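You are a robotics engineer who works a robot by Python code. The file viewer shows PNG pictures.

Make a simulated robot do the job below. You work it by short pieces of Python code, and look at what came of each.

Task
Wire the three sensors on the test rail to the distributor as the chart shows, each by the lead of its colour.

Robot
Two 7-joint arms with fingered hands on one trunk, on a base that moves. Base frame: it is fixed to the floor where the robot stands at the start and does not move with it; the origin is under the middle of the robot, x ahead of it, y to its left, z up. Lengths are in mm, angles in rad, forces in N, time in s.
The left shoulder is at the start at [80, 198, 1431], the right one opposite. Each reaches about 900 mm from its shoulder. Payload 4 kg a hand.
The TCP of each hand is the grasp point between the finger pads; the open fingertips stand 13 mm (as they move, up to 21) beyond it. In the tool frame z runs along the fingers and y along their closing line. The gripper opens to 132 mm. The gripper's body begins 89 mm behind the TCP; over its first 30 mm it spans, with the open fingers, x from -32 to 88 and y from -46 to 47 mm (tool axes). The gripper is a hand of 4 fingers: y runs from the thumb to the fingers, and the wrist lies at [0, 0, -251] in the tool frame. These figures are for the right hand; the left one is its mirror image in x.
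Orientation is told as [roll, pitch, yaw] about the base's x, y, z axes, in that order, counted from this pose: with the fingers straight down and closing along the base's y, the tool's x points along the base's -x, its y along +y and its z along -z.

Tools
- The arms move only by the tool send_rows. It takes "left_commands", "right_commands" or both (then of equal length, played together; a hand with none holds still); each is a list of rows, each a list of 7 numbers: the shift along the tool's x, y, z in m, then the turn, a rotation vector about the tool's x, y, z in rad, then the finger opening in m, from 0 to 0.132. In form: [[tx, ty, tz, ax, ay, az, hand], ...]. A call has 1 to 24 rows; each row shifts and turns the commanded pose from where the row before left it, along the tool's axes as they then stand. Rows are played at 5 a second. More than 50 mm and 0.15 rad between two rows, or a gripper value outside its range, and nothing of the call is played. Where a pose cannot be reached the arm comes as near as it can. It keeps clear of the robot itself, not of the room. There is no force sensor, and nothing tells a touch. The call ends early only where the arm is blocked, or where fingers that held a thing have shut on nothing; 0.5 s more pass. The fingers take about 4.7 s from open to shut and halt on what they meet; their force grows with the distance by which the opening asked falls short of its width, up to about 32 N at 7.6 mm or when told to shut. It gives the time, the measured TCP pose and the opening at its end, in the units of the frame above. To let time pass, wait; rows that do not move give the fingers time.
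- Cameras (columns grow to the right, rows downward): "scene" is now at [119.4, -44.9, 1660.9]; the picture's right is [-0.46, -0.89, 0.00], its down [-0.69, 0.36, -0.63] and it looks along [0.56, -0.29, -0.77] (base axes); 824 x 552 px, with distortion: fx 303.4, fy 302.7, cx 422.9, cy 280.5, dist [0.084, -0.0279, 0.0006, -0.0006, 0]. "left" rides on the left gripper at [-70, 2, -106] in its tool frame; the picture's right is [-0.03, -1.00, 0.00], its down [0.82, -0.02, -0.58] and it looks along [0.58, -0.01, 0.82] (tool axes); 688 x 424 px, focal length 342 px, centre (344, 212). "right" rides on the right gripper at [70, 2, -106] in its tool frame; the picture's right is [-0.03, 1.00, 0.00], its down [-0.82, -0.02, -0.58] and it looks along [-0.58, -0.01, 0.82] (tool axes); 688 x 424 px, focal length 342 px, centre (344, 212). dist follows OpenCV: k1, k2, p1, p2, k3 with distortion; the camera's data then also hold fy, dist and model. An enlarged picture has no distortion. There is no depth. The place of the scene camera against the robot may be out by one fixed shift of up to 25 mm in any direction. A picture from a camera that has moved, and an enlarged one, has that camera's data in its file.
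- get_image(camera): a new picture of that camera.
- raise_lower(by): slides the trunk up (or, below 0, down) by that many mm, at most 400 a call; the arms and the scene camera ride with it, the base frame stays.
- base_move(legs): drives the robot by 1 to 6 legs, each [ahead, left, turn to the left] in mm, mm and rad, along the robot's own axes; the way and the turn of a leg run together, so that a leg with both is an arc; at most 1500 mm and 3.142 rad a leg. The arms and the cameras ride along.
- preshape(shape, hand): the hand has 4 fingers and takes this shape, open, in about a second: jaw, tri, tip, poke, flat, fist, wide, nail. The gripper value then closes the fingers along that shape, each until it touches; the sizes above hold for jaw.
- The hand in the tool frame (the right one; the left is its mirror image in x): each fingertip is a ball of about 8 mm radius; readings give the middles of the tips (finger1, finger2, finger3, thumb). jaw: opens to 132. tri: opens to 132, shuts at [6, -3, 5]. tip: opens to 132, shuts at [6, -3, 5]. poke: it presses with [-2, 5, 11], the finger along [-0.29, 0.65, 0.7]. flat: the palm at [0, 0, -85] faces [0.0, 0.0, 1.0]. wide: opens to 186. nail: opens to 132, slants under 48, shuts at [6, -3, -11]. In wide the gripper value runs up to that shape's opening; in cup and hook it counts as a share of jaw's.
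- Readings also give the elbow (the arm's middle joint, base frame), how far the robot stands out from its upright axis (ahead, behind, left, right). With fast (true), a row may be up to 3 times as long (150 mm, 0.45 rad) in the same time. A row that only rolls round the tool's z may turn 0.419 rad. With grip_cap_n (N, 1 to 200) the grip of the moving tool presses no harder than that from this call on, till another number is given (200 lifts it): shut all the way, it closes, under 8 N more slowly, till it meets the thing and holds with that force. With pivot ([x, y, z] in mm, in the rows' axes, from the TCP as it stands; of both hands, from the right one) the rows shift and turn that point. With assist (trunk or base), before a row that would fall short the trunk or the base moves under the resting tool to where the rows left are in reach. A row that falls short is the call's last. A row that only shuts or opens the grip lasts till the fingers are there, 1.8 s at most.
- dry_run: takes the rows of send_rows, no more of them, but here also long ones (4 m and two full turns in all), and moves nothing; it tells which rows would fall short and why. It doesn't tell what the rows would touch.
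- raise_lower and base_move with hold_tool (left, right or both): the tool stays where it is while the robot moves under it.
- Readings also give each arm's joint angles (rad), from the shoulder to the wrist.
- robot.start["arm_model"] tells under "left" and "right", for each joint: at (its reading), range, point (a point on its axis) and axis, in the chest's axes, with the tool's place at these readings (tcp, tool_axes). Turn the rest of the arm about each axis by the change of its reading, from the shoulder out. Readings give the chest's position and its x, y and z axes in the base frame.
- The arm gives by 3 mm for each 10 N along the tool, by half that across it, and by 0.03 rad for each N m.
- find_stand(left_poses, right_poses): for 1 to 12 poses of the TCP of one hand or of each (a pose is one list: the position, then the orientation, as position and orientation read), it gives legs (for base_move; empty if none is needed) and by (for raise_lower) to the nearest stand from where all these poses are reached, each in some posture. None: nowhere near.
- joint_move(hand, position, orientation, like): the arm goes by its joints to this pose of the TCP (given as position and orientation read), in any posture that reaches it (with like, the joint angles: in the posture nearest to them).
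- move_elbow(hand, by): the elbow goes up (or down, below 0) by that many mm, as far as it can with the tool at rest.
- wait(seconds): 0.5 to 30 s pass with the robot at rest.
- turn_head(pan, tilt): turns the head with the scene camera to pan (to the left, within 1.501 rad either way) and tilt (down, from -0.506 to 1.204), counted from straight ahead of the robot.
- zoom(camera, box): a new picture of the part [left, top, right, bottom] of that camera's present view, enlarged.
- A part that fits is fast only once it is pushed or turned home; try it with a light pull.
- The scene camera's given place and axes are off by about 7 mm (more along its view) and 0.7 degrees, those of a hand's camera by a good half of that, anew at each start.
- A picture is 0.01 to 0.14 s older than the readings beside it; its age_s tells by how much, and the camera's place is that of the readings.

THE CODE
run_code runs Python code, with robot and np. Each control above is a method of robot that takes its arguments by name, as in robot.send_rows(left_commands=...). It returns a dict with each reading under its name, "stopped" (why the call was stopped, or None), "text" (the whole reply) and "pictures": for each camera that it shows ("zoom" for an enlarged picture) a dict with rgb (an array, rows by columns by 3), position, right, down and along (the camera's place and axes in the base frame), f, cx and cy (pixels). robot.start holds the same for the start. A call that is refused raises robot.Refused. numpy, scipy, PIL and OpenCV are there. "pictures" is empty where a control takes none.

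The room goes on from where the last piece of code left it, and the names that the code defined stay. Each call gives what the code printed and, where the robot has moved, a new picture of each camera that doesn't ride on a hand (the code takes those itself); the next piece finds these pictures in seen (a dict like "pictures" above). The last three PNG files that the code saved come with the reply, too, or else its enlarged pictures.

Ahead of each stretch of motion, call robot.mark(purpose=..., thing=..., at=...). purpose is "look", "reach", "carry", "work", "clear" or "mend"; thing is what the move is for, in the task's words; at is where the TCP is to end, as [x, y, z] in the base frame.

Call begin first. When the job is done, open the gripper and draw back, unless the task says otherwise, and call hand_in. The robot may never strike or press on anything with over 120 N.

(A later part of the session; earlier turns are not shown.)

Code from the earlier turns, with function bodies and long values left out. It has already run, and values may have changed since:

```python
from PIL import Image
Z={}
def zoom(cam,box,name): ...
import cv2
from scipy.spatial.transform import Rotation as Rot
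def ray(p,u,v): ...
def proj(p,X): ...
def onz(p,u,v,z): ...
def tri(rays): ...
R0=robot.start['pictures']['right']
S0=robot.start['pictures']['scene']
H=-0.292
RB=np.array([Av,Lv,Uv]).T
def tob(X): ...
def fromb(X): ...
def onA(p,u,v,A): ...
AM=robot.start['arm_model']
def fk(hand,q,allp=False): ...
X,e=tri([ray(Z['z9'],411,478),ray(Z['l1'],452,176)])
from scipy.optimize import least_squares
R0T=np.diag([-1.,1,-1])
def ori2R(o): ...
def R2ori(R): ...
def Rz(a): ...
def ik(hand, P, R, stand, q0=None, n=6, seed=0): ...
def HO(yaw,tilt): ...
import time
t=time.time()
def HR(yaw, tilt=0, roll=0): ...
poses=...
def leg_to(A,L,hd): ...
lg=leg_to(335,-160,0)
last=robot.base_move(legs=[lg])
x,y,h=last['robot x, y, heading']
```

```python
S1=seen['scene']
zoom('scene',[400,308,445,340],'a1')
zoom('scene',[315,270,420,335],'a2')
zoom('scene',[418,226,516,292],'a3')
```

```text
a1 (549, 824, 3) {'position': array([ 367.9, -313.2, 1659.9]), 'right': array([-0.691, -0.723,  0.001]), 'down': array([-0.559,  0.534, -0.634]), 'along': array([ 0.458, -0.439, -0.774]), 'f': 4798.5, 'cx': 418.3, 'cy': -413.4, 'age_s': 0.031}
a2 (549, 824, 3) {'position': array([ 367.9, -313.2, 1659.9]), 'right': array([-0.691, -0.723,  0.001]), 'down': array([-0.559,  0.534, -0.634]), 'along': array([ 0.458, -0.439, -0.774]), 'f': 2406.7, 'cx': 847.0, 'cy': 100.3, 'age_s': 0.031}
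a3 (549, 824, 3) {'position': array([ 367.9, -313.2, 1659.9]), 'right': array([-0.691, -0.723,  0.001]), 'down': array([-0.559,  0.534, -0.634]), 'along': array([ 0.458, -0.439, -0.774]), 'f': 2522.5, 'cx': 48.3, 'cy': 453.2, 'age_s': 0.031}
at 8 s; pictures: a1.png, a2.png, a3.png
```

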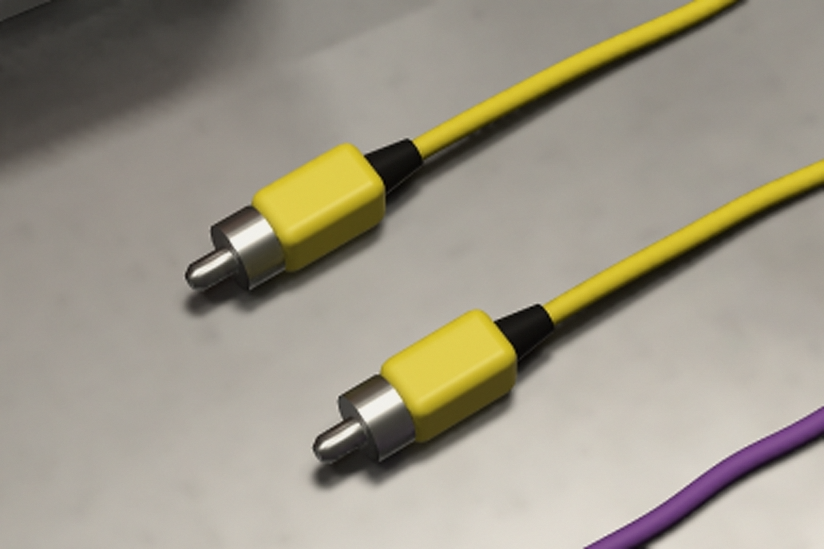

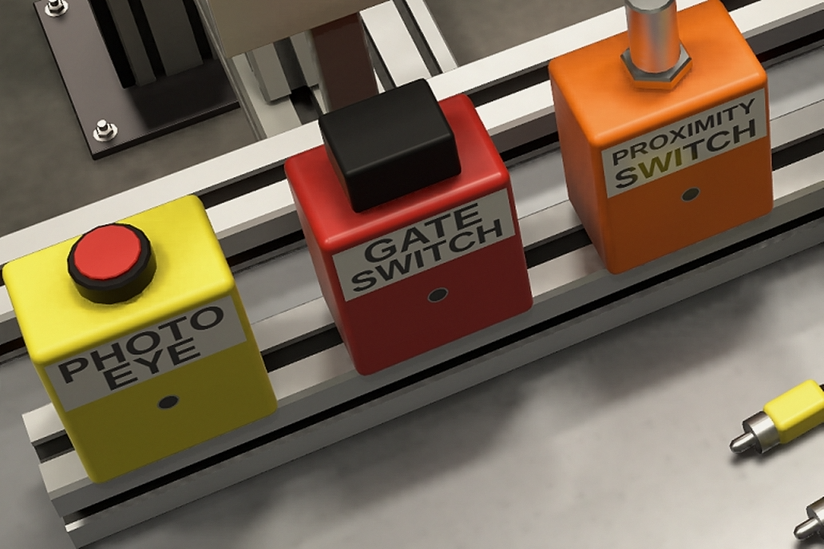

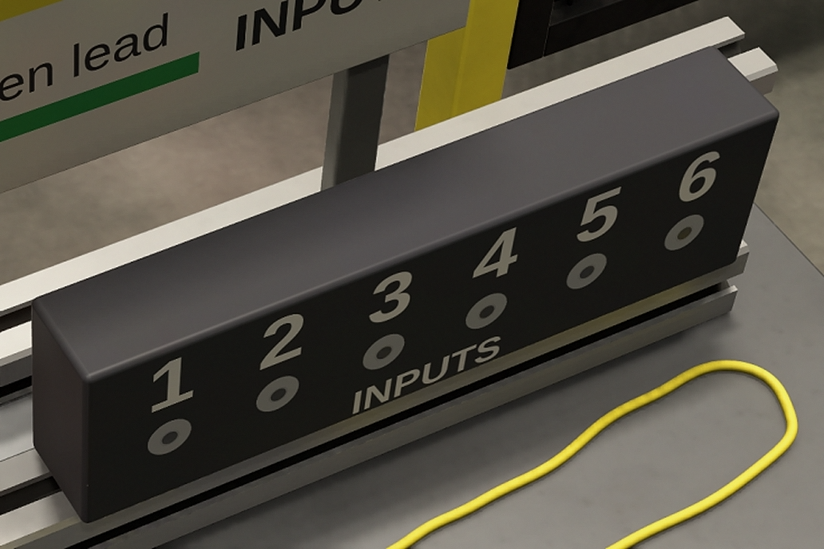

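```python
zoom('scene',[485,290,530,320],'a4')
zoom('scene',[135,458,200,505],'a5')
zoom('scene',[480,330,570,415],'a6')
```

```text
a4 (549, 824, 3) {'position': array([ 367.9, -313.2, 1659.9]), 'right': array([-0.691, -0.723,  0.001]), 'down': array([-0.559,  0.534, -0.634]), 'along': array([ 0.458, -0.439, -0.774]), 'f': 4798.5, 'cx': -916.1, 'cy': -111.2, 'age_s': 0.031}
a5 (549, 824, 3) {'position': array([ 367.9, -313.2, 1659.9]), 'right': array([-0.691, -0.723,  0.001]), 'down': array([-0.559,  0.534, -0.634]), 'along': array([ 0.458, -0.439, -0.774]), 'f': 3697.8, 'cx': 3349.6, 'cy': -2042.9, 'age_s': 0.031}
a6 (549, 824, 3) {'position': array([ 367.9, -313.2, 1659.9]), 'right': array([-0.691, -0.723,  0.001]), 'down': array([-0.559,  0.534, -0.634]), 'along': array([ 0.458, -0.439, -0.774]), 'f': 1989.7, 'cx': -245.8, 'cy': -319.0, 'age_s': 0.031}
at 8 s; pictures: a4.png, a5.png, a6.png
```

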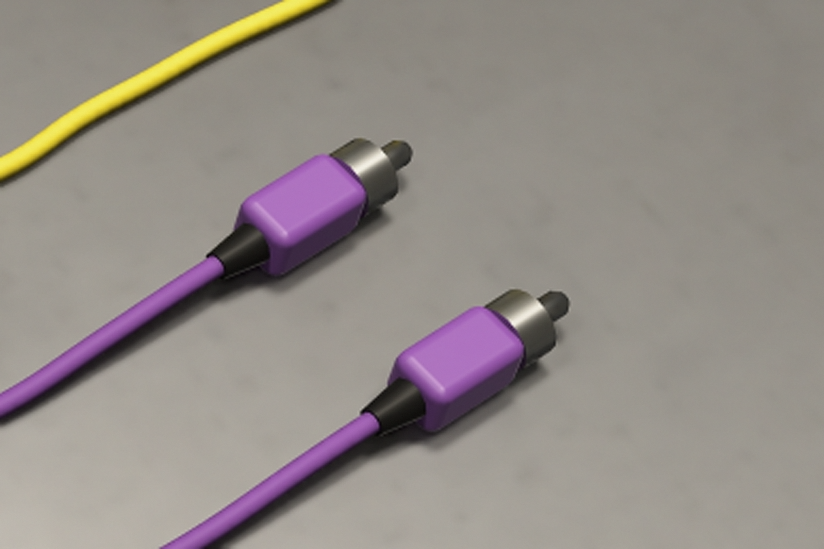

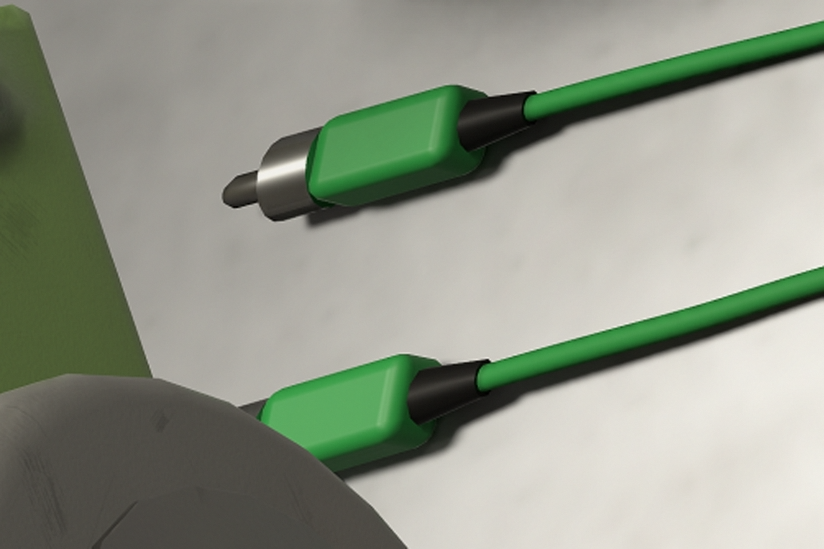

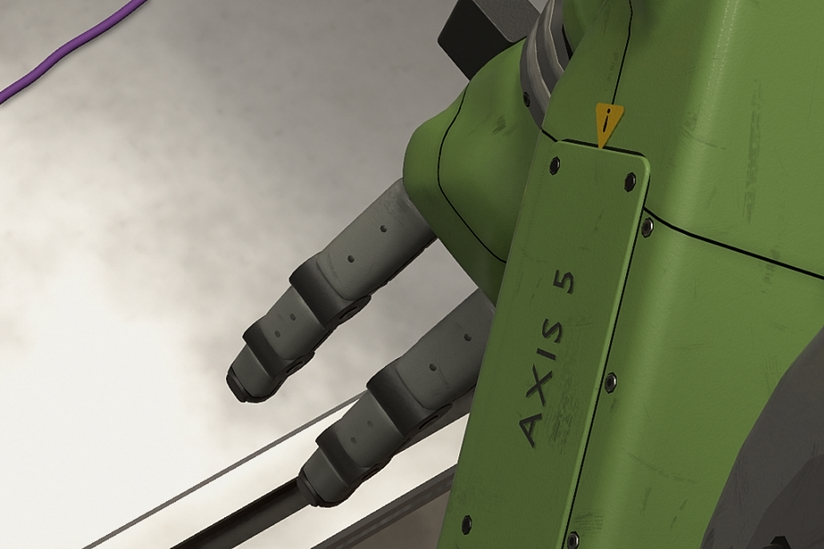

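```python
OBS={
'photo':[('z5',151,358),('a2',168,402)],'gate':[('z5',400,327),('a2',438,295)],'prox':[('z5',645,296),('a2',690.5,194)],
'i1':[('z6',151,339),('a3',169,437)],'i2':[('z6',251,326),('a3',278,394)],'i3':[('z6',350,314),('a3',383,352)],'i4':[('z6',448,301),('a3',486,311)],'i5':[('z6',546,289),('a3',586,271)],'i6':[('z6',642,277),('a3',684,232)],
'y1tip':[('z4',226,263),('a1',190,280),('r1',237,398)],'y2tip':[('z4',307,391),('a1',317,452),('r1',222,329)],
'y1boot':[('z4',425,216),('a1',415,152)],'y2boot':[('z4',511,344),('a1',547,317)],
'p1boot':[('z7',224,239),('a4',216,266)],'p2boot':[('z7',335,368),('a4',370,422)],
'g1boot':[('z3',180,261),('a5',532,107)],'g2boot':[('z3',163,318),('a5',485,376)]}
for k,v in OBS.items():
    X,e=tri([ray(Z[n],u,w) for n,u,w in v[:2]]);print(k,tob(X),np.round(e,1))
PD=dict(bl=28,bw=17,cl=10,cr=8,pl=12,pr=3.2,tl=14)
def plugwire(c,R,d=None):
    d=d or PD
    h=d['bl']/2;w=d['bw']/2;segs=[]
    for a in(-1,1):
        for b in(-1,1):
            segs+=[([-h,a*w,b*w],[h,a*w,b*w]),([a*h,-w,b*w],[a*h,w,b*w]),([a*h,b*w,-w],[a*h,b*w,w])]
    t=np.linspace(0,2*np.pi,25)
    for x,r in[(h+d['cl'],d['cr']),(h+d['cl'],d['pr']),(h+d['cl']+d['pl']-3,d['pr']),(h+d['cl']+d['pl'],1),(-h-d['tl'],3)]:
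        P=np.c_[np.full(25,x),r*np.cos(t),r*np.sin(t)];segs+=list(zip(P[:-1],P[1:]))
    return [(c+R@np.array(a,float),c+R@np.array(b,float)) for a,b in segs]
def draw(p,segs,im=None,col=(255,0,0)):
    im=p['rgb'].copy() if im is None else im
    for a,b in segs:
        cv2.line(im,tuple(int(v) for v in np.round(proj(p,a)*16)),tuple(int(v) for v in np.round(proj(p,b)*16)),col,1,cv2.LINE_AA,4)
    return im
p=Z['a1'];im=None
for t,b in[((190,280),(415,152)),((317,452),(547,317))]:
    T=onz(p,*t,840);B=onz(p,*b,840);d=(T-B);print(np.linalg.norm(d),np.arctan2(d[1],d[0])-H);d/=np.linalg.norm(d)
    c=T-d*36;print(tob(c))
    im=draw(p,plugwire(c,Rz(np.arctan2(d[1],d[0]))),im)
Image.fromarray(im).save('o.png')
Rr=ori2R(last['right_orientation']);Pr=np.array(last['right_position'])
for t in last['right_fingertips']: print(proj(Z['a6'],Pr+Rr@t))
```

```text
photo [ 944.022 -187.45   954.511] [0.9 0.9]
gate [ 943.272 -286.083  955.157] [0.7 0.7]
prox [ 942.44  -384.731  956.256] [0.3 0.3]
i1 [ 940.807 -497.314  959.092] [0.1 0.1]
i2 [ 939.992 -542.276  960.038] [0.1 0.1]
i3 [ 940.357 -587.853  959.544] [0.1 0.1]
i4 [ 939.756 -632.777  960.433] [0.1 0.1]
i5 [ 940.093 -678.723  960.002] [0.4 0.4]
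i6 [ 940.416 -724.593  959.644] [0.3 0.3]
y1tip [ 876.433 -367.694  888.318] [0.5 0.5]
y2tip [ 833.36  -372.859  888.377] [0.4 0.4]
y1boot [ 881.872 -417.461  889.283] [0.4 0.4]
y2boot [ 839.561 -423.412  887.766] [0.3 0.3]
p1boot [ 819.433 -634.843  889.875] [0.3 0.3]
p2boot [ 776.484 -640.104  889.71 ] [0.5 0.5]
g1boot [791.348 213.627 879.311] [1.6 1.6]
g2boot [749.146 222.743 878.234] [1.7 1.7]
53.50442320017211 1.6911043786066546
[ 907.642 -414.744  840.   ]
53.82624825250143 1.6883828236980882
[ 861.853 -420.204  840.   ]
[309.308 443.999]
[241.671 345.391]
[576.895 161.312]
[645.186 244.593]
at 8 s; pictures: o.png
```

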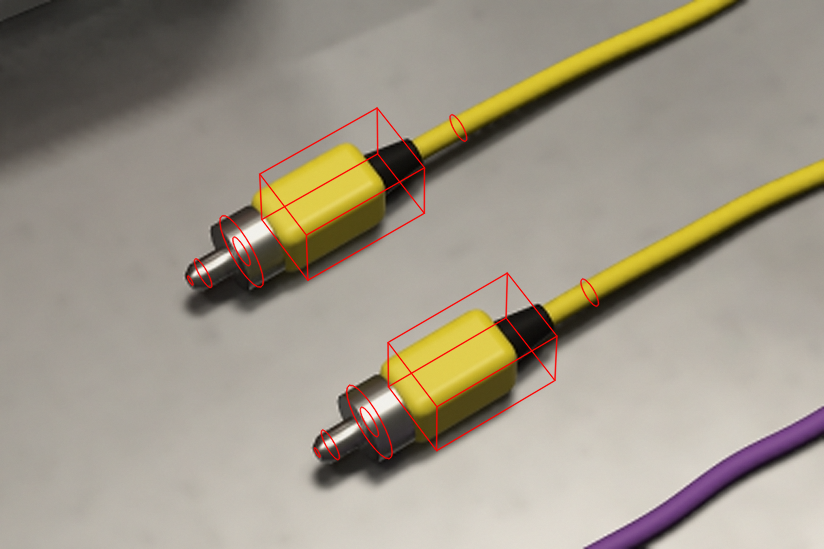

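```python
ST={}
for n in Z: ST[n]=robot.start if (n[0] in 'zrl') else last
Z['S0']=S0;ST['S0']=robot.start;Z['S1']=S1;ST['S1']=last;Z['R0']=R0;ST['R0']=robot.start
CAM={n:('scene' if n[0] in 'zaS' else 'right' if n[0] in 'rR' else 'left') for n in Z}
def zoom(cam,box,name,save=True):
    r=robot.zoom(camera=cam,box=[int(round(b)) for b in box])
    p=r['pictures']['zoom']; Z[name]=p;ST[name]=last;CAM[name]=cam
    if save: Image.fromarray(p['rgb']).save(name+'.png')
    return p
def pic(cam,name,save=True):
    r=robot.get_image(camera=cam)
    p=r['pictures'][cam]; Z[name]=p;ST[name]=last;CAM[name]=cam
    if save: Image.fromarray(p['rgb']).save(name+'.png')
    return p
pic('right','R1');pic('left','L1')
zoom('right',[300,310,485,424],'b1')
```

```text
at 8 s; pictures: R1.png, L1.png, b1.png
```

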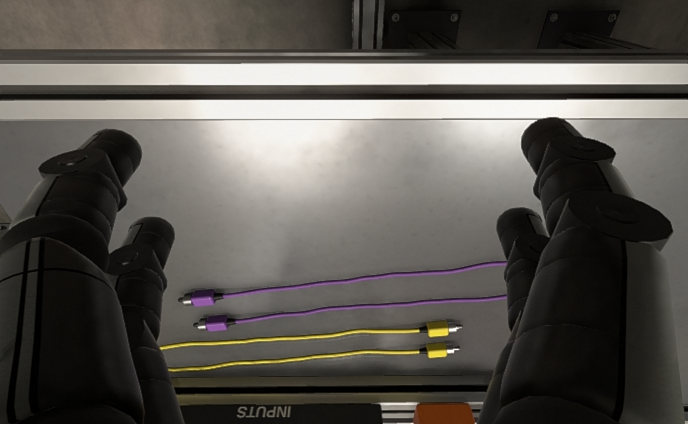

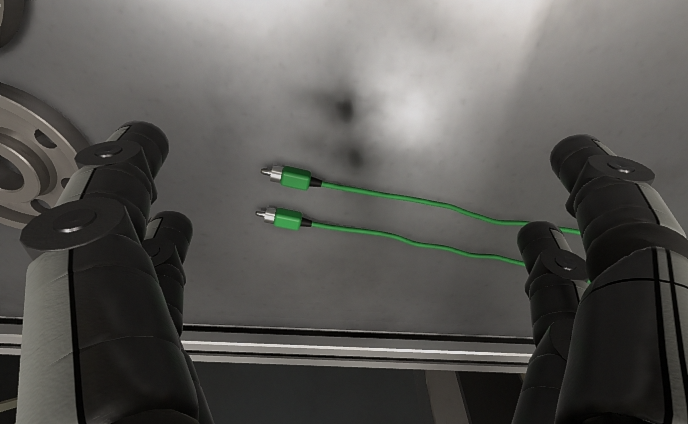

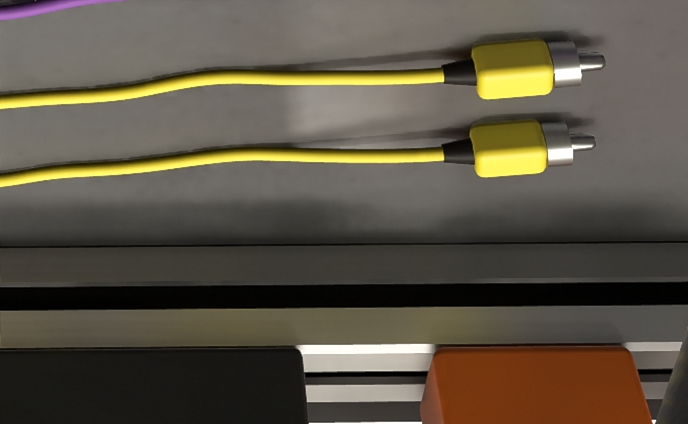

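```python
zoom('right',[160,275,275,346],'b2')
zoom('left',[235,160,350,235],'b3')
zoom('scene',[125,350,205,410],'b4')
```

```text
at 8 s; pictures: b2.png, b3.png, b4.png
```

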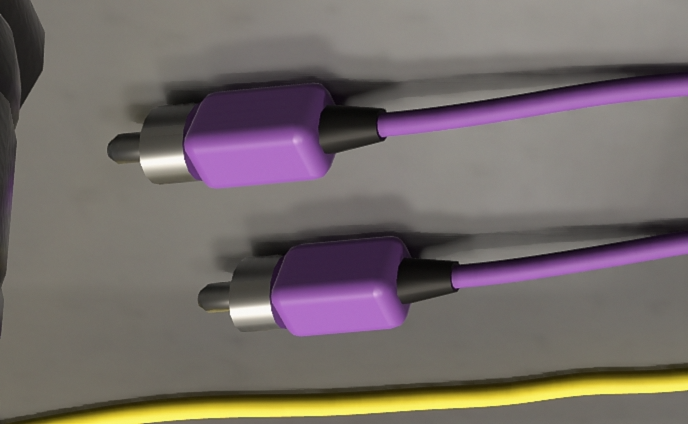

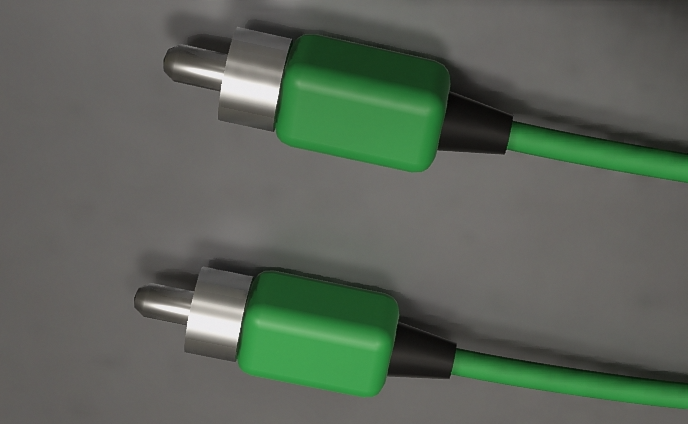

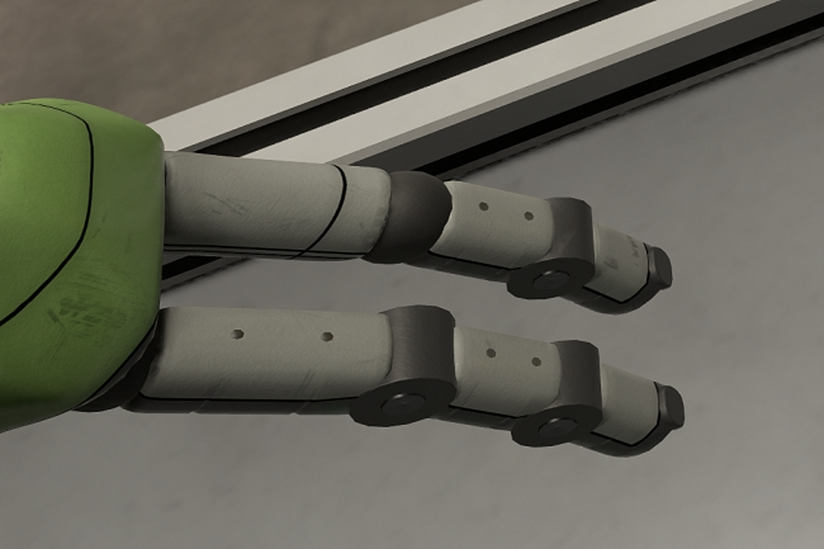

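```python
OBS['y1tip']+=[('b1',595,142)];OBS['y2tip']+=[('b1',605,61)]
OBS['y1boot']+=[('b1',444,153)];OBS['y2boot']+=[('b1',444,75)]
OBS['p1boot']+=[('b2',455,276)];OBS['p2boot']+=[('b2',382,125)]
OBS['p1tip']=[('b2',199,297),('a4',409,147),('z7',415,192)];OBS['p2tip']=[('b2',109,149),('a4',566,298),('z7',529,320)]
OBS['g1boot']+=[('b3',509,135)];OBS['g2boot']+=[('b3',453,361)]
OBS['g1tip']=[('b3',165,62),('a5',224,195),('z3',98,261)];OBS['g2tip']=[('b3',135,299),('z3',80,318)]
# known points: (picture, u, v, hand, tool-frame point, sigma mm)
FT=[('a6',325,480,'right',0),('a6',253,377,'right',1),('b4',635,282,'left',3),('b4',645,422,'left',2),
 ('R1',112,155,'right',3),('R1',552,145,'right',0),('R1',153,236,'right',2),('R1',518,228,'right',1),
 ('L1',140,148,'left',0),('L1',580,160,'left',3),('L1',173,231,'left',1),('L1',538,242,'left',2)]
CE={c:np.zeros(6) for c in('scene','right','left')}
def corr(p,e):
    M=np.array([p['right'],p['down'],p['along']]).T
    M2=M@Rot.from_rotvec(e[3:]*1e-3).as_matrix()
    q=dict(p);q['position']=p['position']+M@e[:3];q['right'],q['down'],q['along']=M2.T
    return q
def C(n): return corr(Z[n],CE[CAM[n]])
def pose(st,h='right'): return np.array(st[h+'_position'],float),ori2R(st[h+'_orientation'])
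def rres(p,u,v,X):
    d=(X-p['position'])@p['along'];return (proj(p,X)-[u,v])*d/p['f'],d
def BA(verbose=True,groups=None):
    names=list(OBS);cams=list(CE)
    X0=[tri([ray(C(n),u,v) for n,u,v in OBS[k]])[0] for k in names]
    def f(x,rep=False):
        ce={c:x[6*i:6*i+6] for i,c in enumerate(cams)};X=dict(zip(names,x[18:].reshape(-1,3)));r=[]
        cc={}
        def G(n):
            if n not in cc: cc[n]=corr(Z[n],ce[CAM[n]])
            return cc[n]
        r+=list(ce['scene']/[12,12,14,10,10,10])+list(ce['right']/[2.5,2.5,3.5,6,6,6])+list(ce['left']/[2.5,2.5,3.5,6,6,6])
        for k in names:
            es=[]
            for n,u,v in OBS[k]:
                e,d=rres(G(n),u,v,X[k]);s=np.hypot(0.3,d*0.0015)*(2 if ST[n] is robot.start else 1);r+=list(e/s);es.append((n,e.round(1).tolist()))
            if rep: print(k,tob(X[k]).round(1),es)
        for n,u,v,h,i in FT:
            P,R=pose(ST[n],h);e,d=rres(G(n),u,v,P+R@np.array(ST[n][h+'_fingertips'][i]));r+=list(e/(2 if CAM[n]=='scene' else 1.0))
            if rep: print(n,h,i,e.round(1))
        for g in groups or []:
            z=np.array([X[k][2] for k in g if k in X]);r+=list((z-z.mean())/0.5)
        return np.array(r)
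    s=least_squares(f,np.r_[np.concatenate([CE[c] for c in cams]),np.ravel(X0)])
    for i,c in enumerate(cams): CE[c]=s.x[6*i:6*i+6]
    sd=np.sqrt(np.diag(np.linalg.inv(s.jac.T@s.jac)))
    if verbose: f(s.x,True)
    print(CE,'cost',s.cost,'sd',sd[:18].round(1))
    return dict(zip(names,s.x[18:].reshape(-1,3)))
GR=[[k for k in OBS if 'tip' in k or 'boot' in k],['photo','gate','prox'],['i%d'%i for i in range(1,7)]]
X=BA(groups=GR)
```

```text
photo [ 968.4 -203.4  919.6] [('z5', [1.0, 0.4]), ('a2', [-0.2, -0.0])]
gate [ 966.7 -303.3  919.6] [('z5', [1.1, 0.4]), ('a2', [-0.2, -0.0])]
prox [ 965.4 -403.3  919.6] [('z5', [0.7, 0.4]), ('a2', [-0.1, -0.0])]
i1 [ 961.1 -516.7  923.7] [('z6', [1.0, -0.0]), ('a3', [-0.2, 0.0])]
i2 [ 960.3 -562.6  923.7] [('z6', [1.0, 0.3]), ('a3', [-0.2, -0.0])]
i3 [ 959.7 -608.2  923.7] [('z6', [0.8, 0.1]), ('a3', [-0.1, 0.0])]
i4 [ 959.  -654.2  923.7] [('z6', [0.8, 0.3]), ('a3', [-0.2, -0.0])]
i5 [ 958.4 -700.1  923.7] [('z6', [0.5, 0.2]), ('a3', [-0.1, -0.0])]
i6 [ 957.7 -746.2  923.7] [('z6', [0.8, 0.1]), ('a3', [-0.2, 0.0])]
y1tip [ 898.7 -385.7  850.1] [('z4', [1.2, 1.2]), ('a1', [0.2, -0.3]), ('r1', [-0.4, 0.7]), ('b1', [0.2, -0.0])]
y2tip [ 854.6 -390.5  850.1] [('z4', [1.3, 1.7]), ('a1', [0.5, -0.0]), ('r1', [-0.2, 0.8]), ('b1', [0.2, 0.1])]
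y1boot [ 903.9 -436.3  850.2] [('z4', [1.0, 1.4]), ('a1', [0.0, -0.2]), ('b1', [0.1, 0.0])]
y2boot [ 860.3 -441.3  850.2] [('z4', [0.9, 1.1]), ('a1', [-0.1, -0.3]), ('b1', [0.0, -0.0])]
p1boot [ 838.5 -656.1  850.3] [('z7', [0.2, 1.3]), ('a4', [-0.3, -0.6]), ('b2', [-0.0, -0.1])]
p2boot [ 794.8 -660.7  850.3] [('z7', [-0.2, 1.5]), ('a4', [-0.3, -0.5]), ('b2', [-0.0, -0.1])]
g1boot [816.  202.6 850.2] [('z3', [1.0, 0.4]), ('a5', [-0.1, 0.0]), ('b3', [0.0, -0.0])]
g2boot [773.4 211.9 850.2] [('z3', [1.3, 0.3]), ('a5', [-0.1, -0.1]), ('b3', [-0.0, 0.0])]
p1tip [ 844.  -707.5  850.3] [('b2', [-0.1, -0.1]), ('a4', [-0.7, -0.3]), ('z7', [0.1, 1.3])]
p2tip [ 800.2 -712.2  850.3] [('b2', [-0.1, -0.2]), ('a4', [-0.9, -0.4]), ('z7', [-0.0, 1.2])]
g1tip [826.4 252.7 850.3] [('b3', [-0.2, 0.0]), ('a5', [0.6, -0.1]), ('z3', [1.2, 0.3])]
g2tip [783.8 261.8 850.2] [('b3', [-0.0, -0.0]), ('z3', [0.9, 0.2])]
a6 right 0 [ 0.8 -0.5]
a6 right 1 [ 0.7 -0.8]
b4 left 3 [-1.2  1.3]
b4 left 2 [-2.2  0.5]
R1 right 3 [1.8 0.3]
R1 right 0 [-1.  -0.7]
R1 right 2 [-0.7 -0. ]
R1 right 1 [0.4 0.5]
L1 left 0 [1.  0.2]
L1 left 3 [-1.  -0.3]
L1 left 1 [-0.4 -0.2]
L1 left 2 [ 0.8 -0.2]
{'scene': array([-0.129, -7.127, 32.986, -9.015,  8.151, 10.046]), 'right': array([ 3.874, -2.006,  4.724, -5.327,  4.72 ,  3.628]), 'left': array([-3.678, -1.95 ,  4.851, -0.272, -8.287, -2.664])} cost 19.618379924987508 sd [3.  3.1 1.3 3.8 2.8 2.4 0.7 0.7 0.7 3.4 2.8 2.2 1.  0.8 0.8 5.  4.9 4.3]
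at 8 s; pictures: none, as the robot has not moved
```

```python
from scipy.spatial.transform import Slerp
from scipy.interpolate import PchipInterpolator
CMD={h:[*pose(last,h),132.0] for h in('left','right')}
def path(start,wps,n=None,step=40,astep=0.135,ease=True):
    W=[start]+list(wps)
    seg=[max(np.linalg.norm(b[0]-a[0])/step,np.linalg.norm(Rot.from_matrix(a[1].T@b[1]).as_rotvec())/astep,1e-3) for a,b in zip(W[:-1],W[1:])]
    s=np.r_[0,np.cumsum(seg)]
    if n is None: n=int(np.ceil(s[-1]+(1.2 if ease and s[-1]>1 else 0)))
    w=np.ones(n)
    if ease and n>2: w[0]=w[-1]=0.45
    u=np.minimum(np.cumsum(w)/w.sum()*s[-1],s[-1])
    P=PchipInterpolator(s,np.array([a[0] for a in W]))(u);R=Slerp(s,Rot.from_matrix([a[1] for a in W]))(u).as_matrix();G=np.interp(u,s,[a[2] for a in W])
    return list(zip(P,R,G))
def torows(start,pts):
    rows=[];P,R=start[0],start[1]
    for p,r,g in pts:
        rows.append([float(v) for v in np.r_[R.T@(p-P)/1000,Rot.from_matrix(R.T@r).as_rotvec(),min(g,132)/1000]]);P,R=p,r
    return rows
LOG=[]
def show(h='right'):
    P,R=pose(last,h);o=R2ori(RB.T@R)
    print('t',last['time'],'stopped',last['stopped'],'| TCP',tob(P).round(1),'ori',o.round(3),'w',last[h+'_width'],'| cmd',tob(CMD[h][0]).round(1),R2ori(RB.T@CMD[h][1]).round(3))
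    print(' tips',last[h+'_fingertips'],'q',last[h+'_joint angles'],'chest z',last['chest position'][2])
def go(wps,left=None,n=None,dry=False,step=40,astep=0.135,ease=True,**kw):
    global last
    pts=path(CMD['right'],wps,n,step,astep,ease);a=dict(right_commands=torows(CMD['right'],pts))
    if left: a['left_commands']=torows(CMD['left'],path(CMD['left'],left,len(pts)))
    if dry:
        print(len(pts),robot.dry_run(**a)['text']);return
    last=robot.send_rows(**a,**kw);LOG.append(last)
    CMD['right']=list(wps[-1])
    if left: CMD['left']=list(left[-1])
    if last['stopped']:
        print(last['text'])
    else:
        tail=last['text'].split('head pan, tilt')[1].split('\n')[1:]
        if tail: print(tail)
    show()
def mark(p,t,at): robot.mark(purpose=p,thing=t,at=[float(v) for v in at])
def plugpose(k):
    d=X[k+'tip']-X[k+'boot'];d[2]=0;d/=np.linalg.norm(d)
    return X[k+'tip']-28.6*d,np.arctan2(d[1],d[0])-H,d
c,yw,d=plugpose('p1');print(tob(c),yw)
T=c-18*d;T[2]=1065
wr=[(T,HR(yw),34.)];wl=[(fromb([430,330,1020]),CMD['left'][1],132.)]
go(wr,wl,n=15,dry=True)
poses=dict(y1=([903,-432,860],1.68,0),y2up=([860,-437,950],1.68,0),p1=([839,-661,860],-1.46,0),p2up=([760,-450,930],-0.7,0),
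 photo=([925,-203,930],0,0),gateb=([860,-303,930],0,0),i2=([918,-563,932],0,0),i4=([917,-654,932],0,0),i5=([916,-700,932],0,0),i5r=([916,-700,932],0,-0.2))
for st in [(324,-149,0.011,1300),(324,-149,0.011,1270)]:
  for k,(P,y,r) in poses.items():
    print(k,[(round(float(e),1),q.round(2)) for e,q in ik('right',fromb(P),HR(y,0,r),st,n=1)])
```

```text
[ 840.915 -679.029  850.279] -1.4644317471106219
15 every row is in reach
left fingertips at the last pose, as now bent (base frame): [[544.0, 259.0, 1015.0], [509.0, 269.0, 1015.0], [468.0, 127.0, 1015.0], [503.0, 117.0, 1015.0]]
right fingertips at the last pose, as now bent (base frame): [[688.0, -871.0, 1061.0], [682.0, -906.0, 1062.0], [536.0, -879.0, 1061.0], [543.0, -844.0, 1061.0]]
y1 [(0.0, array([ 0.18,  0.23,  0.8 ,  0.76,  2.34,  2.24, -1.08]))]
y2up [(0.0, array([ 0.21, -0.01,  1.29,  0.68,  2.1 ,  2.57, -1.34]))]
p1 [(0.0, array([0.64, 0.45, 0.5 , 0.83, 2.34, 2.24, 1.6 ]))]
p2up [(0.0, array([ 0.3 , -0.47,  1.41,  1.08,  1.97,  2.73,  0.81]))]
photo [(0.0, array([-0.26,  0.41,  0.84,  0.61,  2.25,  2.37,  0.95]))]
gateb [(0.0, array([-0.08, -0.06,  1.26,  0.73,  2.14,  2.52,  0.67]))]
i2 [(0.0, array([0.41, 0.53, 0.69, 0.63, 2.26, 2.36, 0.29]))]
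i4 [(0.0, array([0.55, 0.86, 0.24, 0.7 , 2.32, 2.27, 0.21]))]
i5 [(0.0, array([0.62, 1.09, 0.03, 0.58, 2.43, 2.09, 0.25]))]
i5r [(0.0, array([0.55, 0.85, 0.21, 0.74, 2.24, 2.11, 0.28]))]
y1 [(0.0, array([ 0.18,  0.21,  0.94,  0.68,  2.3 ,  2.31, -1.12]))]
y2up [(0.0, array([ 0.21,  0.01,  1.37,  0.62,  2.02,  2.67, -1.43]))]
p1 [(0.0, array([0.64, 0.41, 0.68, 0.72, 2.3 , 2.29, 1.57]))]
p2up [(0.0, array([ 0.3 , -0.49,  1.54,  1.01,  1.85,  2.86,  0.69]))]
photo [(0.0, array([-0.26,  0.42,  0.93,  0.55,  2.2 ,  2.45,  0.89]))]
gateb [(0.0, array([-0.08, -0.04,  1.34,  0.69,  2.06,  2.62,  0.58]))]
i2 [(0.0, array([0.41, 0.53, 0.79, 0.56, 2.21, 2.43, 0.24]))]
i4 [(0.0, array([0.55, 0.85, 0.36, 0.65, 2.26, 2.35, 0.15]))]
i5 [(0.0, array([0.62, 1.08, 0.08, 0.61, 2.35, 2.21, 0.18]))]
i5r [(0.0, array([0.55, 0.84, 0.31, 0.72, 2.19, 2.2 , 0.22]))]
at 8 s; pictures: scene
```

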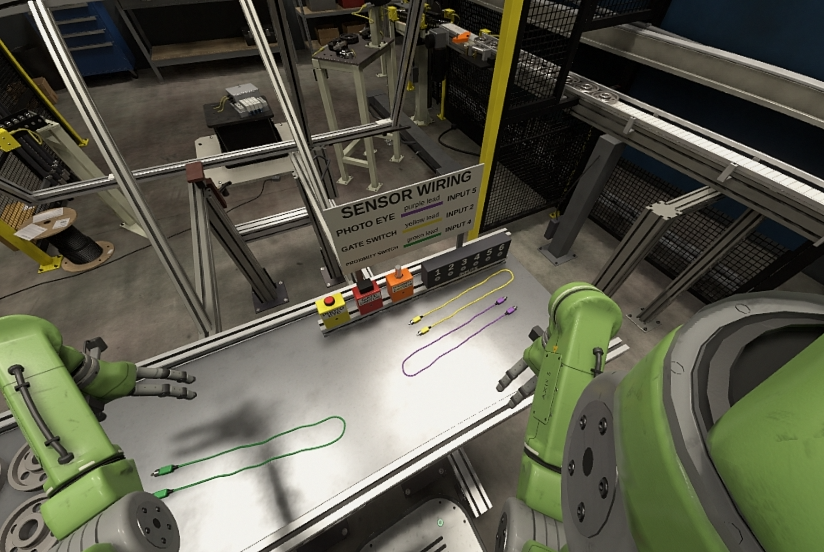

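```python
print('chart leg',tob(tri([ray(C('z6'),412,61),ray(C('a3'),389,55)])[0]),'chart top',tob(tri([ray(C('z1'),757,67),ray(C('S1'),484,164)])[0]))
mark('reach','purple lead',T)
go(wr,wl,n=17)
show('left')
pic('right','R2')
def zat(cam,Xw,half,name,save=True):
    p=corr(robot.get_image(camera=cam)['pictures'][cam],CE[cam]);u,v=proj(p,Xw);h,w=p['rgb'].shape[:2];hv=half*h/w
    u=np.clip(u,half,w-half);v=np.clip(v,hv,h-hv)
    return zoom(cam,[u-half,v-hv,u+half,v+hv],name,save)
zat('right',(X['p1boot']+X['p2tip'])/2,85,'c1');
```

```text
chart leg [1032.147 -647.27   997.946] chart top [1027.693 -675.096 1219.212]
t 12.4 stopped None | TCP [ 839.3 -661.9 1065.6] ori [ 0.007 -0.001 -1.46 ] w 34.4 | cmd [ 839.  -661.1 1065. ] [ 0.     0.    -1.464]
 tips [[18.1, 25.2, 5.4], [-17.9, 24.6, 4.0], [-17.7, -25.9, 5.2], [17.2, -24.8, 5.0]] q [0.642, 0.436, 0.677, 0.852, 2.112, 2.564, 1.37] chest z 1428.3
t 12.4 stopped None | TCP [ 430.8  330.5 1019.7] ori [0.002 0.002 0.011] w 131.9 | cmd [ 430.  330. 1020.] [0.    0.002 0.011]
 tips [[-18.7, 73.8, 4.4], [17.6, 74.3, 5.7], [17.9, -73.4, 4.3], [-18.0, -74.0, 5.5]] q [1.459, -0.822, 1.326, 1.47, 1.066, -2.602, 1.178] chest z 1428.3
at 12 s; pictures: scene, R2.png, c1.png
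```

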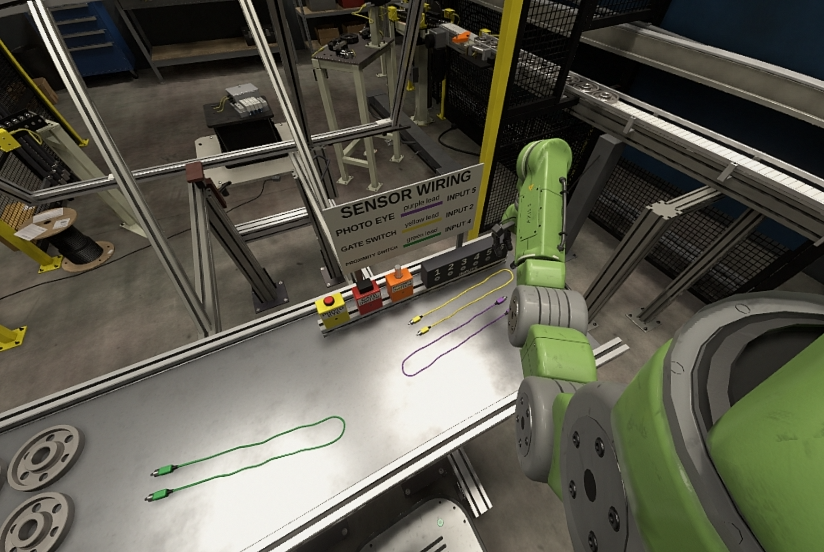

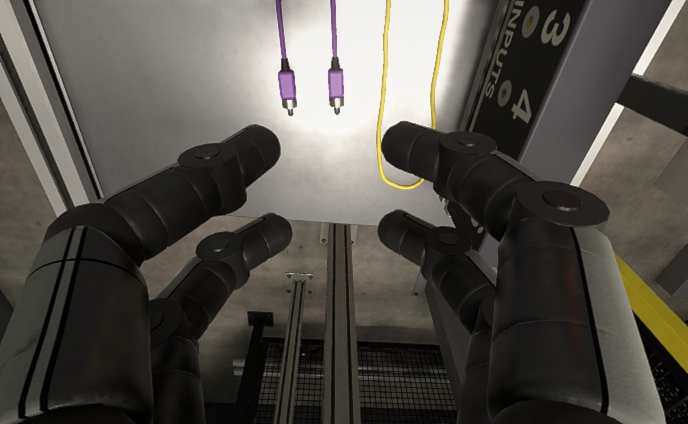

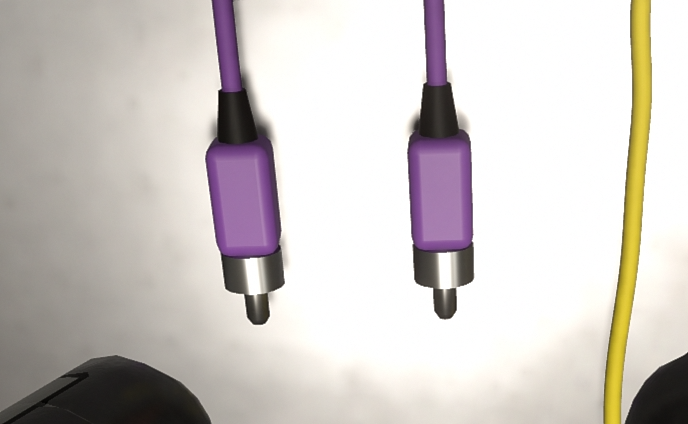

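```python
OBS['p2boot']+=[('c1',231,92)];OBS['p2tip']+=[('c1',258,325)];OBS['p1boot']+=[('c1',436,85)];OBS['p1tip']+=[('c1',445,319)]
def intool(n,u,v,ax,val):
    P,R=pose(ST[n]);o,d=ray(C(n),u,v);o=R.T@(o-P);d=R.T@d;return o+d*(val-o[ax])/d[ax]
for u,v,x in[(205,156,28),(468,142,28),(563,202,30),(220,245,-8),(448,239,-8),(179,158,28),(232,152,28),(609,210,30),(515,198,30)]: print(intool('R2',u,v,0,x))
zoom('right',[430,0,610,115],'c2')
zoom('right',[170,105,500,300],'c3');
```

```text
[ 28.    -32.045 -18.677]
[ 28.     40.01  -14.506]
[ 30.     48.076 -47.858]
[ -8.    -38.086 -13.504]
[ -8.     40.072 -13.369]
[ 28.    -38.812 -19.454]
[ 28.    -25.25  -16.642]
[ 30.     55.043 -50.885]
[ 30.     39.539 -46.016]
at 12 s; pictures: c2.png, c3.png
```

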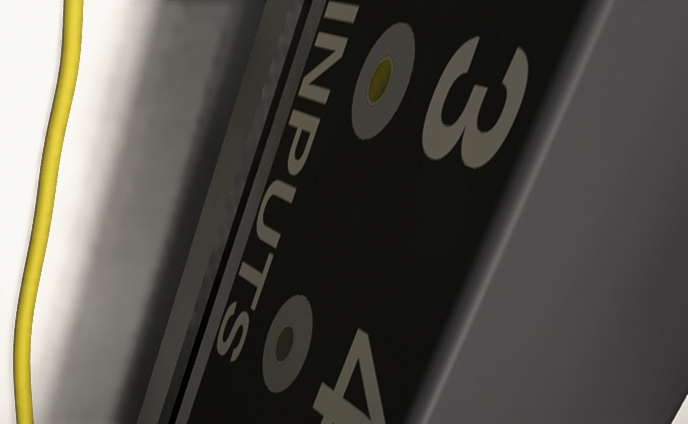

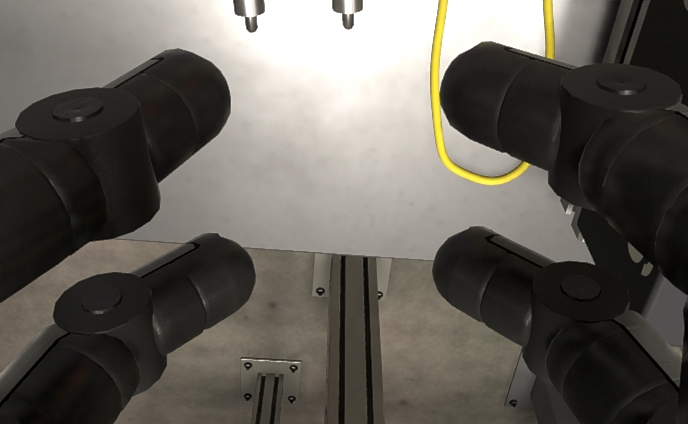

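```python
OBS['i3']+=[('c2',383,81)];OBS['i4']+=[('c2',287,343)]
X=BA(False,GR)
for k in('p1tip','p1boot','i4'):print(k,tob(X[k]))
def trunk(by):
    global last
    z0=last['chest position'][2]
    last=robot.raise_lower(by=by);LOG.append(last)
    for h in CMD: CMD[h][0]=CMD[h][0]+[0,0,by]
    show()
mark('reach','purple lead',CMD['right'][0]+[0,0,-150])
trunk(-150)
pic('right','R3')
zat('right',(X['p1boot']+X['p1tip'])/2,70,'d1');
zat('right',X['i5'],90,'d2');
```

```text
{'scene': array([ 0.42 , -7.408, 33.309, -9.502,  7.609, 10.318]), 'right': array([ 3.788, -1.954,  4.718, -4.948,  5.204,  3.299]), 'left': array([-3.652, -1.929,  4.842, -0.012, -8.536, -2.655])} cost 20.325850351938318 sd [2.8 3.  1.2 3.6 2.7 2.  0.7 0.6 0.7 2.6 2.2 1.8 1.  0.8 0.8 4.8 4.9 4.3]
p1tip [ 843.909 -707.039  850.198]
p1boot [ 838.415 -655.975  850.195]
i4 [ 961.649 -656.551  919.508]
t 14.8 stopped None | TCP [ 839.5 -661.4  917.3] ori [ 0.007  0.001 -1.46 ] w 34.4 | cmd [ 839.  -661.1  915. ] [ 0.     0.    -1.464]
 tips [[18.1, 25.2, 5.4], [-17.9, 24.6, 4.0], [-17.7, -25.9, 5.2], [17.2, -24.8, 5.0]] q [0.642, 0.436, 0.67, 0.852, 2.121, 2.553, 1.377] chest z 1281.0
at 15 s; pictures: scene, R3.png, d1.png, d2.png
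```

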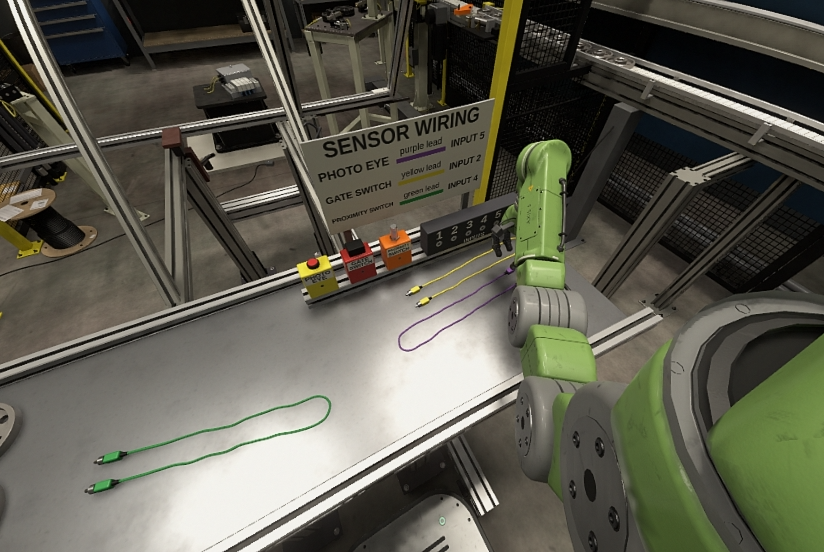

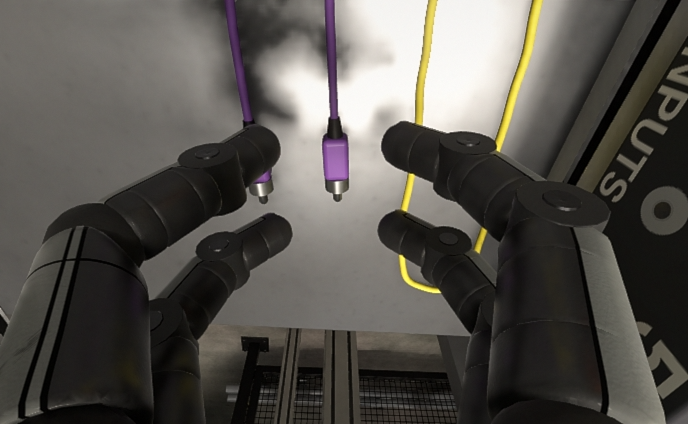

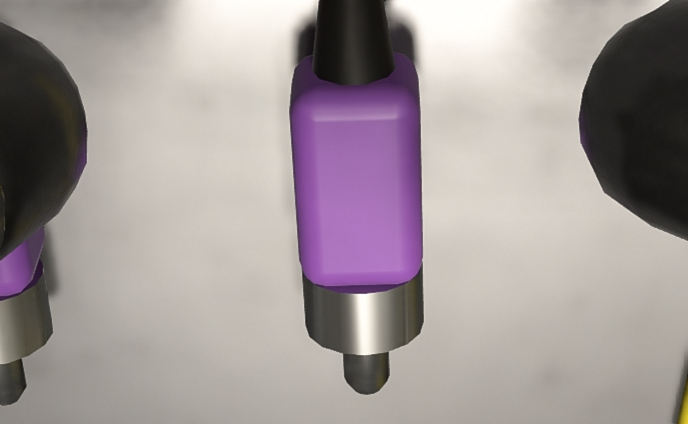

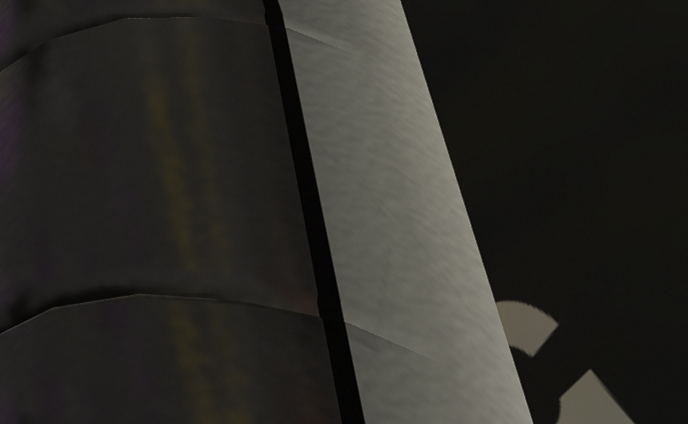

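```python
zoom('right',[225,108,395,212],'d3')
zoom('right',[570,172,688,245],'d4')
zoom('scene',[300,215,505,315],'d5');
```

```text
at 15 s; pictures: d3.png, d4.png, d5.png
```

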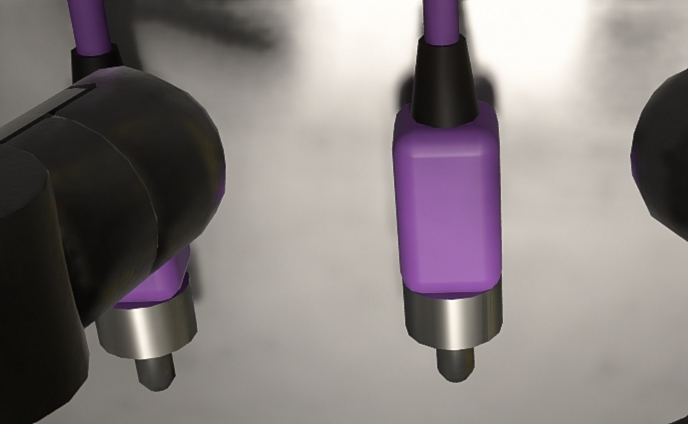

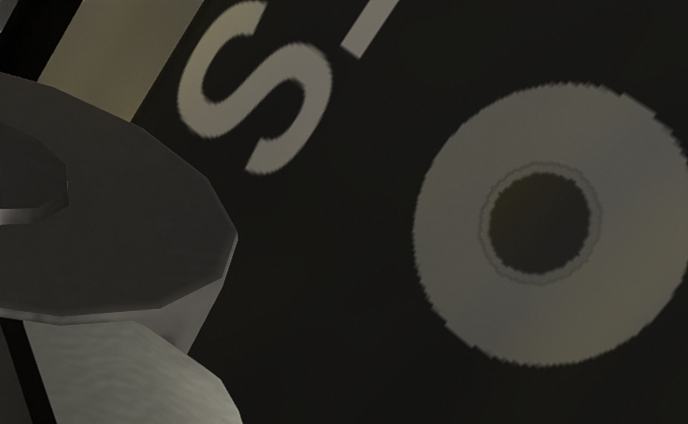

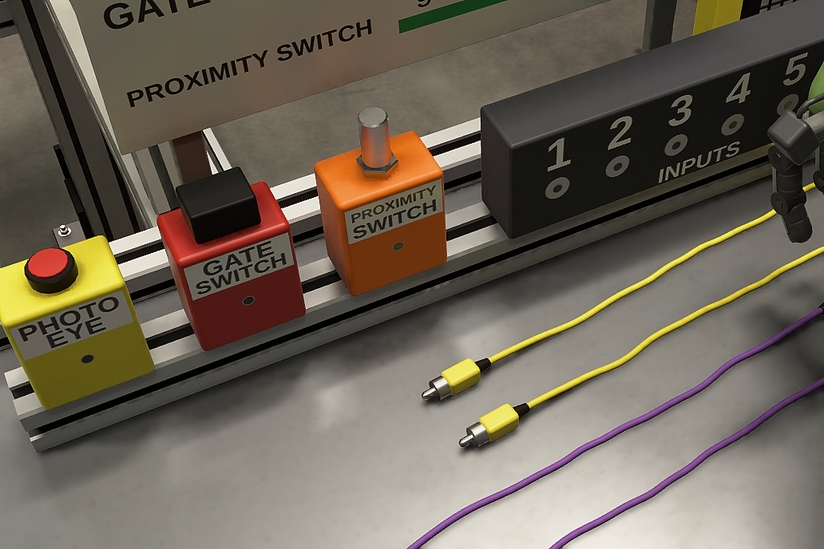

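```python
# use the middle of the pin's round end as the tip feature
for k in ['y1','y2','p1','p2','g1','g2']:
    new=[]
    for n,u,v in OBS[k+'tip']:
        p=C(n);a=proj(p,X[k+'tip']);b=proj(p,X[k+'boot']);e=(b-a)/np.linalg.norm(b-a)
        o,d0=ray(p,u,v);o,d1=ray(p,u+e[0],v+e[1]);mm=np.linalg.norm(d1-d0)*np.linalg.norm(X[k+'tip']-o)
        s=(2.1 if n in('a1','z4') else 2.7)/mm
        new.append((n,u+e[0]*s,v+e[1]*s))
    OBS[k+'tip']=new
OBS['p1tip']+=[('d3',455.5,363.5)];OBS['p2tip']+=[('d3',156.5,372.5)];OBS['p1boot']+=[('d3',442,37)];OBS['p2boot']+=[('d3',95,48)]
OBS['i4']+=[('d4',548,223),('d5',733,124)]
for k,uv in dict(photo=(87,358.5),gate=(248.5,300),prox=(398.5,246),i1=(557,188),i2=(617.5,166),i3=(675.5,145),y1boot=(489,362),y2boot=(527,407)).items(): OBS[k].append(('d5',*uv))
FT+=[('c3',181,100,'right',3),('c3',491,93,'right',0),('c3',215,272,'right',2),('c3',472,265,'right',1)]
X=BA(True,GR)
PD=dict(bl=24,bw=15,cl=8,cr=6.9,pl=9,pr=2.6,tl=10)
def plugpose(k):
    d=X[k+'tip']-X[k+'boot'];d[2]=0;print('len',np.linalg.norm(d));d/=np.linalg.norm(d)
    return X[k+'tip']-26.4*d,np.arctan2(d[1],d[0])-H,d
c,yw,d=plugpose('p1');print(tob(c),yw)
Image.fromarray(draw(C('d3'),plugwire(c,Rz(yw+H)))).save('o.png')
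c2,yw2,_=plugpose('g1')
Image.fromarray(draw(C('b3'),plugwire(c2,Rz(yw2+H)))).save('o2.png')
Image.fromarray(draw(C('b2'),plugwire(c,Rz(yw+H)))).save('o3.png')
```

```text
photo [ 968.2 -202.7  919. ] [('z5', [1.3, 0.0]), ('a2', [-0.4, -0.1]), ('d5', [0.2, 0.1])]
gate [ 966.6 -302.6  919. ] [('z5', [1.5, -0.1]), ('a2', [-0.4, -0.2]), ('d5', [0.1, 0.2])]
prox [ 965.1 -402.5  919. ] [('z5', [1.2, 0.0]), ('a2', [-0.2, -0.1]), ('d5', [-0.0, 0.1])]
i1 [ 964.4 -517.5  918.4] [('z6', [0.9, 0.8]), ('a3', [-0.5, -0.1]), ('d5', [0.2, -0.0])]
i2 [ 963.7 -563.7  918.4] [('z6', [1.0, 1.0]), ('a3', [-0.5, -0.2]), ('d5', [0.2, 0.1])]
i3 [ 963.4 -610.5  918.3] [('z6', [1.5, 0.5]), ('a3', [0.1, -0.7]), ('c2', [0.0, -0.1]), ('d5', [0.9, -0.5])]
i4 [ 962.8 -655.9  918.5] [('z6', [0.9, 0.7]), ('a3', [-0.5, -0.6]), ('c2', [0.3, -0.4]), ('d4', [-0.2, 0.2]), ('d5', [-0.2, -0.1])]
i5 [ 961.5 -702.   918.4] [('z6', [0.8, 1.0]), ('a3', [-0.2, -0.1])]
i6 [ 960.9 -748.3  918.4] [('z6', [1.1, 0.9]), ('a3', [-0.3, -0.1])]
y1tip [ 899.6 -386.9  848. ] [('z4', [0.9, 1.3]), ('a1', [-0.3, -0.1]), ('r1', [-1.0, 2.8]), ('b1', [0.1, -0.4])]
y2tip [ 855.6 -391.8  848. ] [('z4', [1.1, 1.8]), ('a1', [-0.1, 0.0]), ('r1', [-0.6, 2.6]), ('b1', [0.1, -0.2])]
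y1boot [ 904.7 -435.2  848.2] [('z4', [0.7, 1.4]), ('a1', [-0.7, -0.0]), ('b1', [-0.2, 0.0]), ('d5', [-0.0, 0.3])]
y2boot [ 861.2 -440.1  848.2] [('z4', [0.6, 1.0]), ('a1', [-0.9, -0.2]), ('b1', [-0.1, -0.1]), ('d5', [0.2, 0.1])]
p1boot [ 839.1 -655.3  848.1] [('z7', [0.3, 1.4]), ('a4', [-0.7, -0.3]), ('b2', [0.3, -0.0]), ('c1', [0.5, -0.3]), ('d3', [-0.3, 0.3])]
p2boot [ 795.2 -660.2  848.2] [('z7', [0.3, 1.7]), ('a4', [-0.3, -0.2]), ('b2', [0.2, -0.2]), ('c1', [0.5, -0.4]), ('d3', [-0.2, 0.4])]
g1boot [815.9 203.2 848.2] [('z3', [1.5, 0.9]), ('a5', [0.3, 0.1]), ('b3', [-0.1, -0.1])]
g2boot [773.1 212.5 848.2] [('z3', [1.7, 0.9]), ('a5', [0.2, 0.1]), ('b3', [-0.1, -0.1])]
p1tip [ 844.5 -704.   848.1] [('b2', [-0.2, 0.2]), ('a4', [-0.8, -0.4]), ('z7', [0.8, 1.1]), ('c1', [0.4, 0.1]), ('d3', [-0.3, -0.1])]
p2tip [ 800.5 -708.8  848.1] [('b2', [-0.2, -0.0]), ('a4', [-0.7, -0.4]), ('z7', [0.9, 1.2]), ('c1', [0.5, -0.0]), ('d3', [-0.3, -0.1])]
g1tip [825.8 250.8 848.2] [('b3', [-0.2, -0.0]), ('a5', [0.5, 0.1]), ('z3', [1.5, 0.8])]
g2tip [782.9 260.  848.2] [('b3', [-0.0, -0.0]), ('z3', [0.9, 0.9])]
a6 right 0 [ 1.4 -0.8]
a6 right 1 [ 1.3 -1.2]
b4 left 3 [-1.4  0.4]
b4 left 2 [-2.5 -0.3]
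R1 right 3 [ 2.5 -0.3]
R1 right 0 [-0.6 -1.2]
R1 right 2 [-0.1 -0.4]
R1 right 1 [0.9 0. ]
L1 left 0 [1.1 0.4]
L1 left 3 [-0.9 -0.2]
L1 left 1 [-0.3  0.1]
L1 left 2 [1. 0.]
c3 right 3 [0.8 1. ]
c3 right 0 [-0.5 -0.2]
c3 right 2 [-0.9 -0.1]
c3 right 1 [-0.   0.8]
{'scene': array([ 0.78 , -5.865, 34.266, -8.698,  6.448,  9.993]), 'right': array([ 2.308, -0.74 ,  4.567,  0.582, 10.749,  4.071]), 'left': array([ -3.486,  -1.635,   4.849,   3.653, -10.083,  -1.96 ])} cost 33.359101750922925 sd [2.  2.1 1.  2.5 2.  1.5 0.5 0.4 0.6 1.3 1.5 1.6 1.  0.8 0.8 4.7 4.8 4.3]
len 49.005309777485714
[ 841.564 -677.747  848.067] -1.460727462132409
len 48.57623668511119
at 15 s; pictures: o.png, o2.png, o3.png
```

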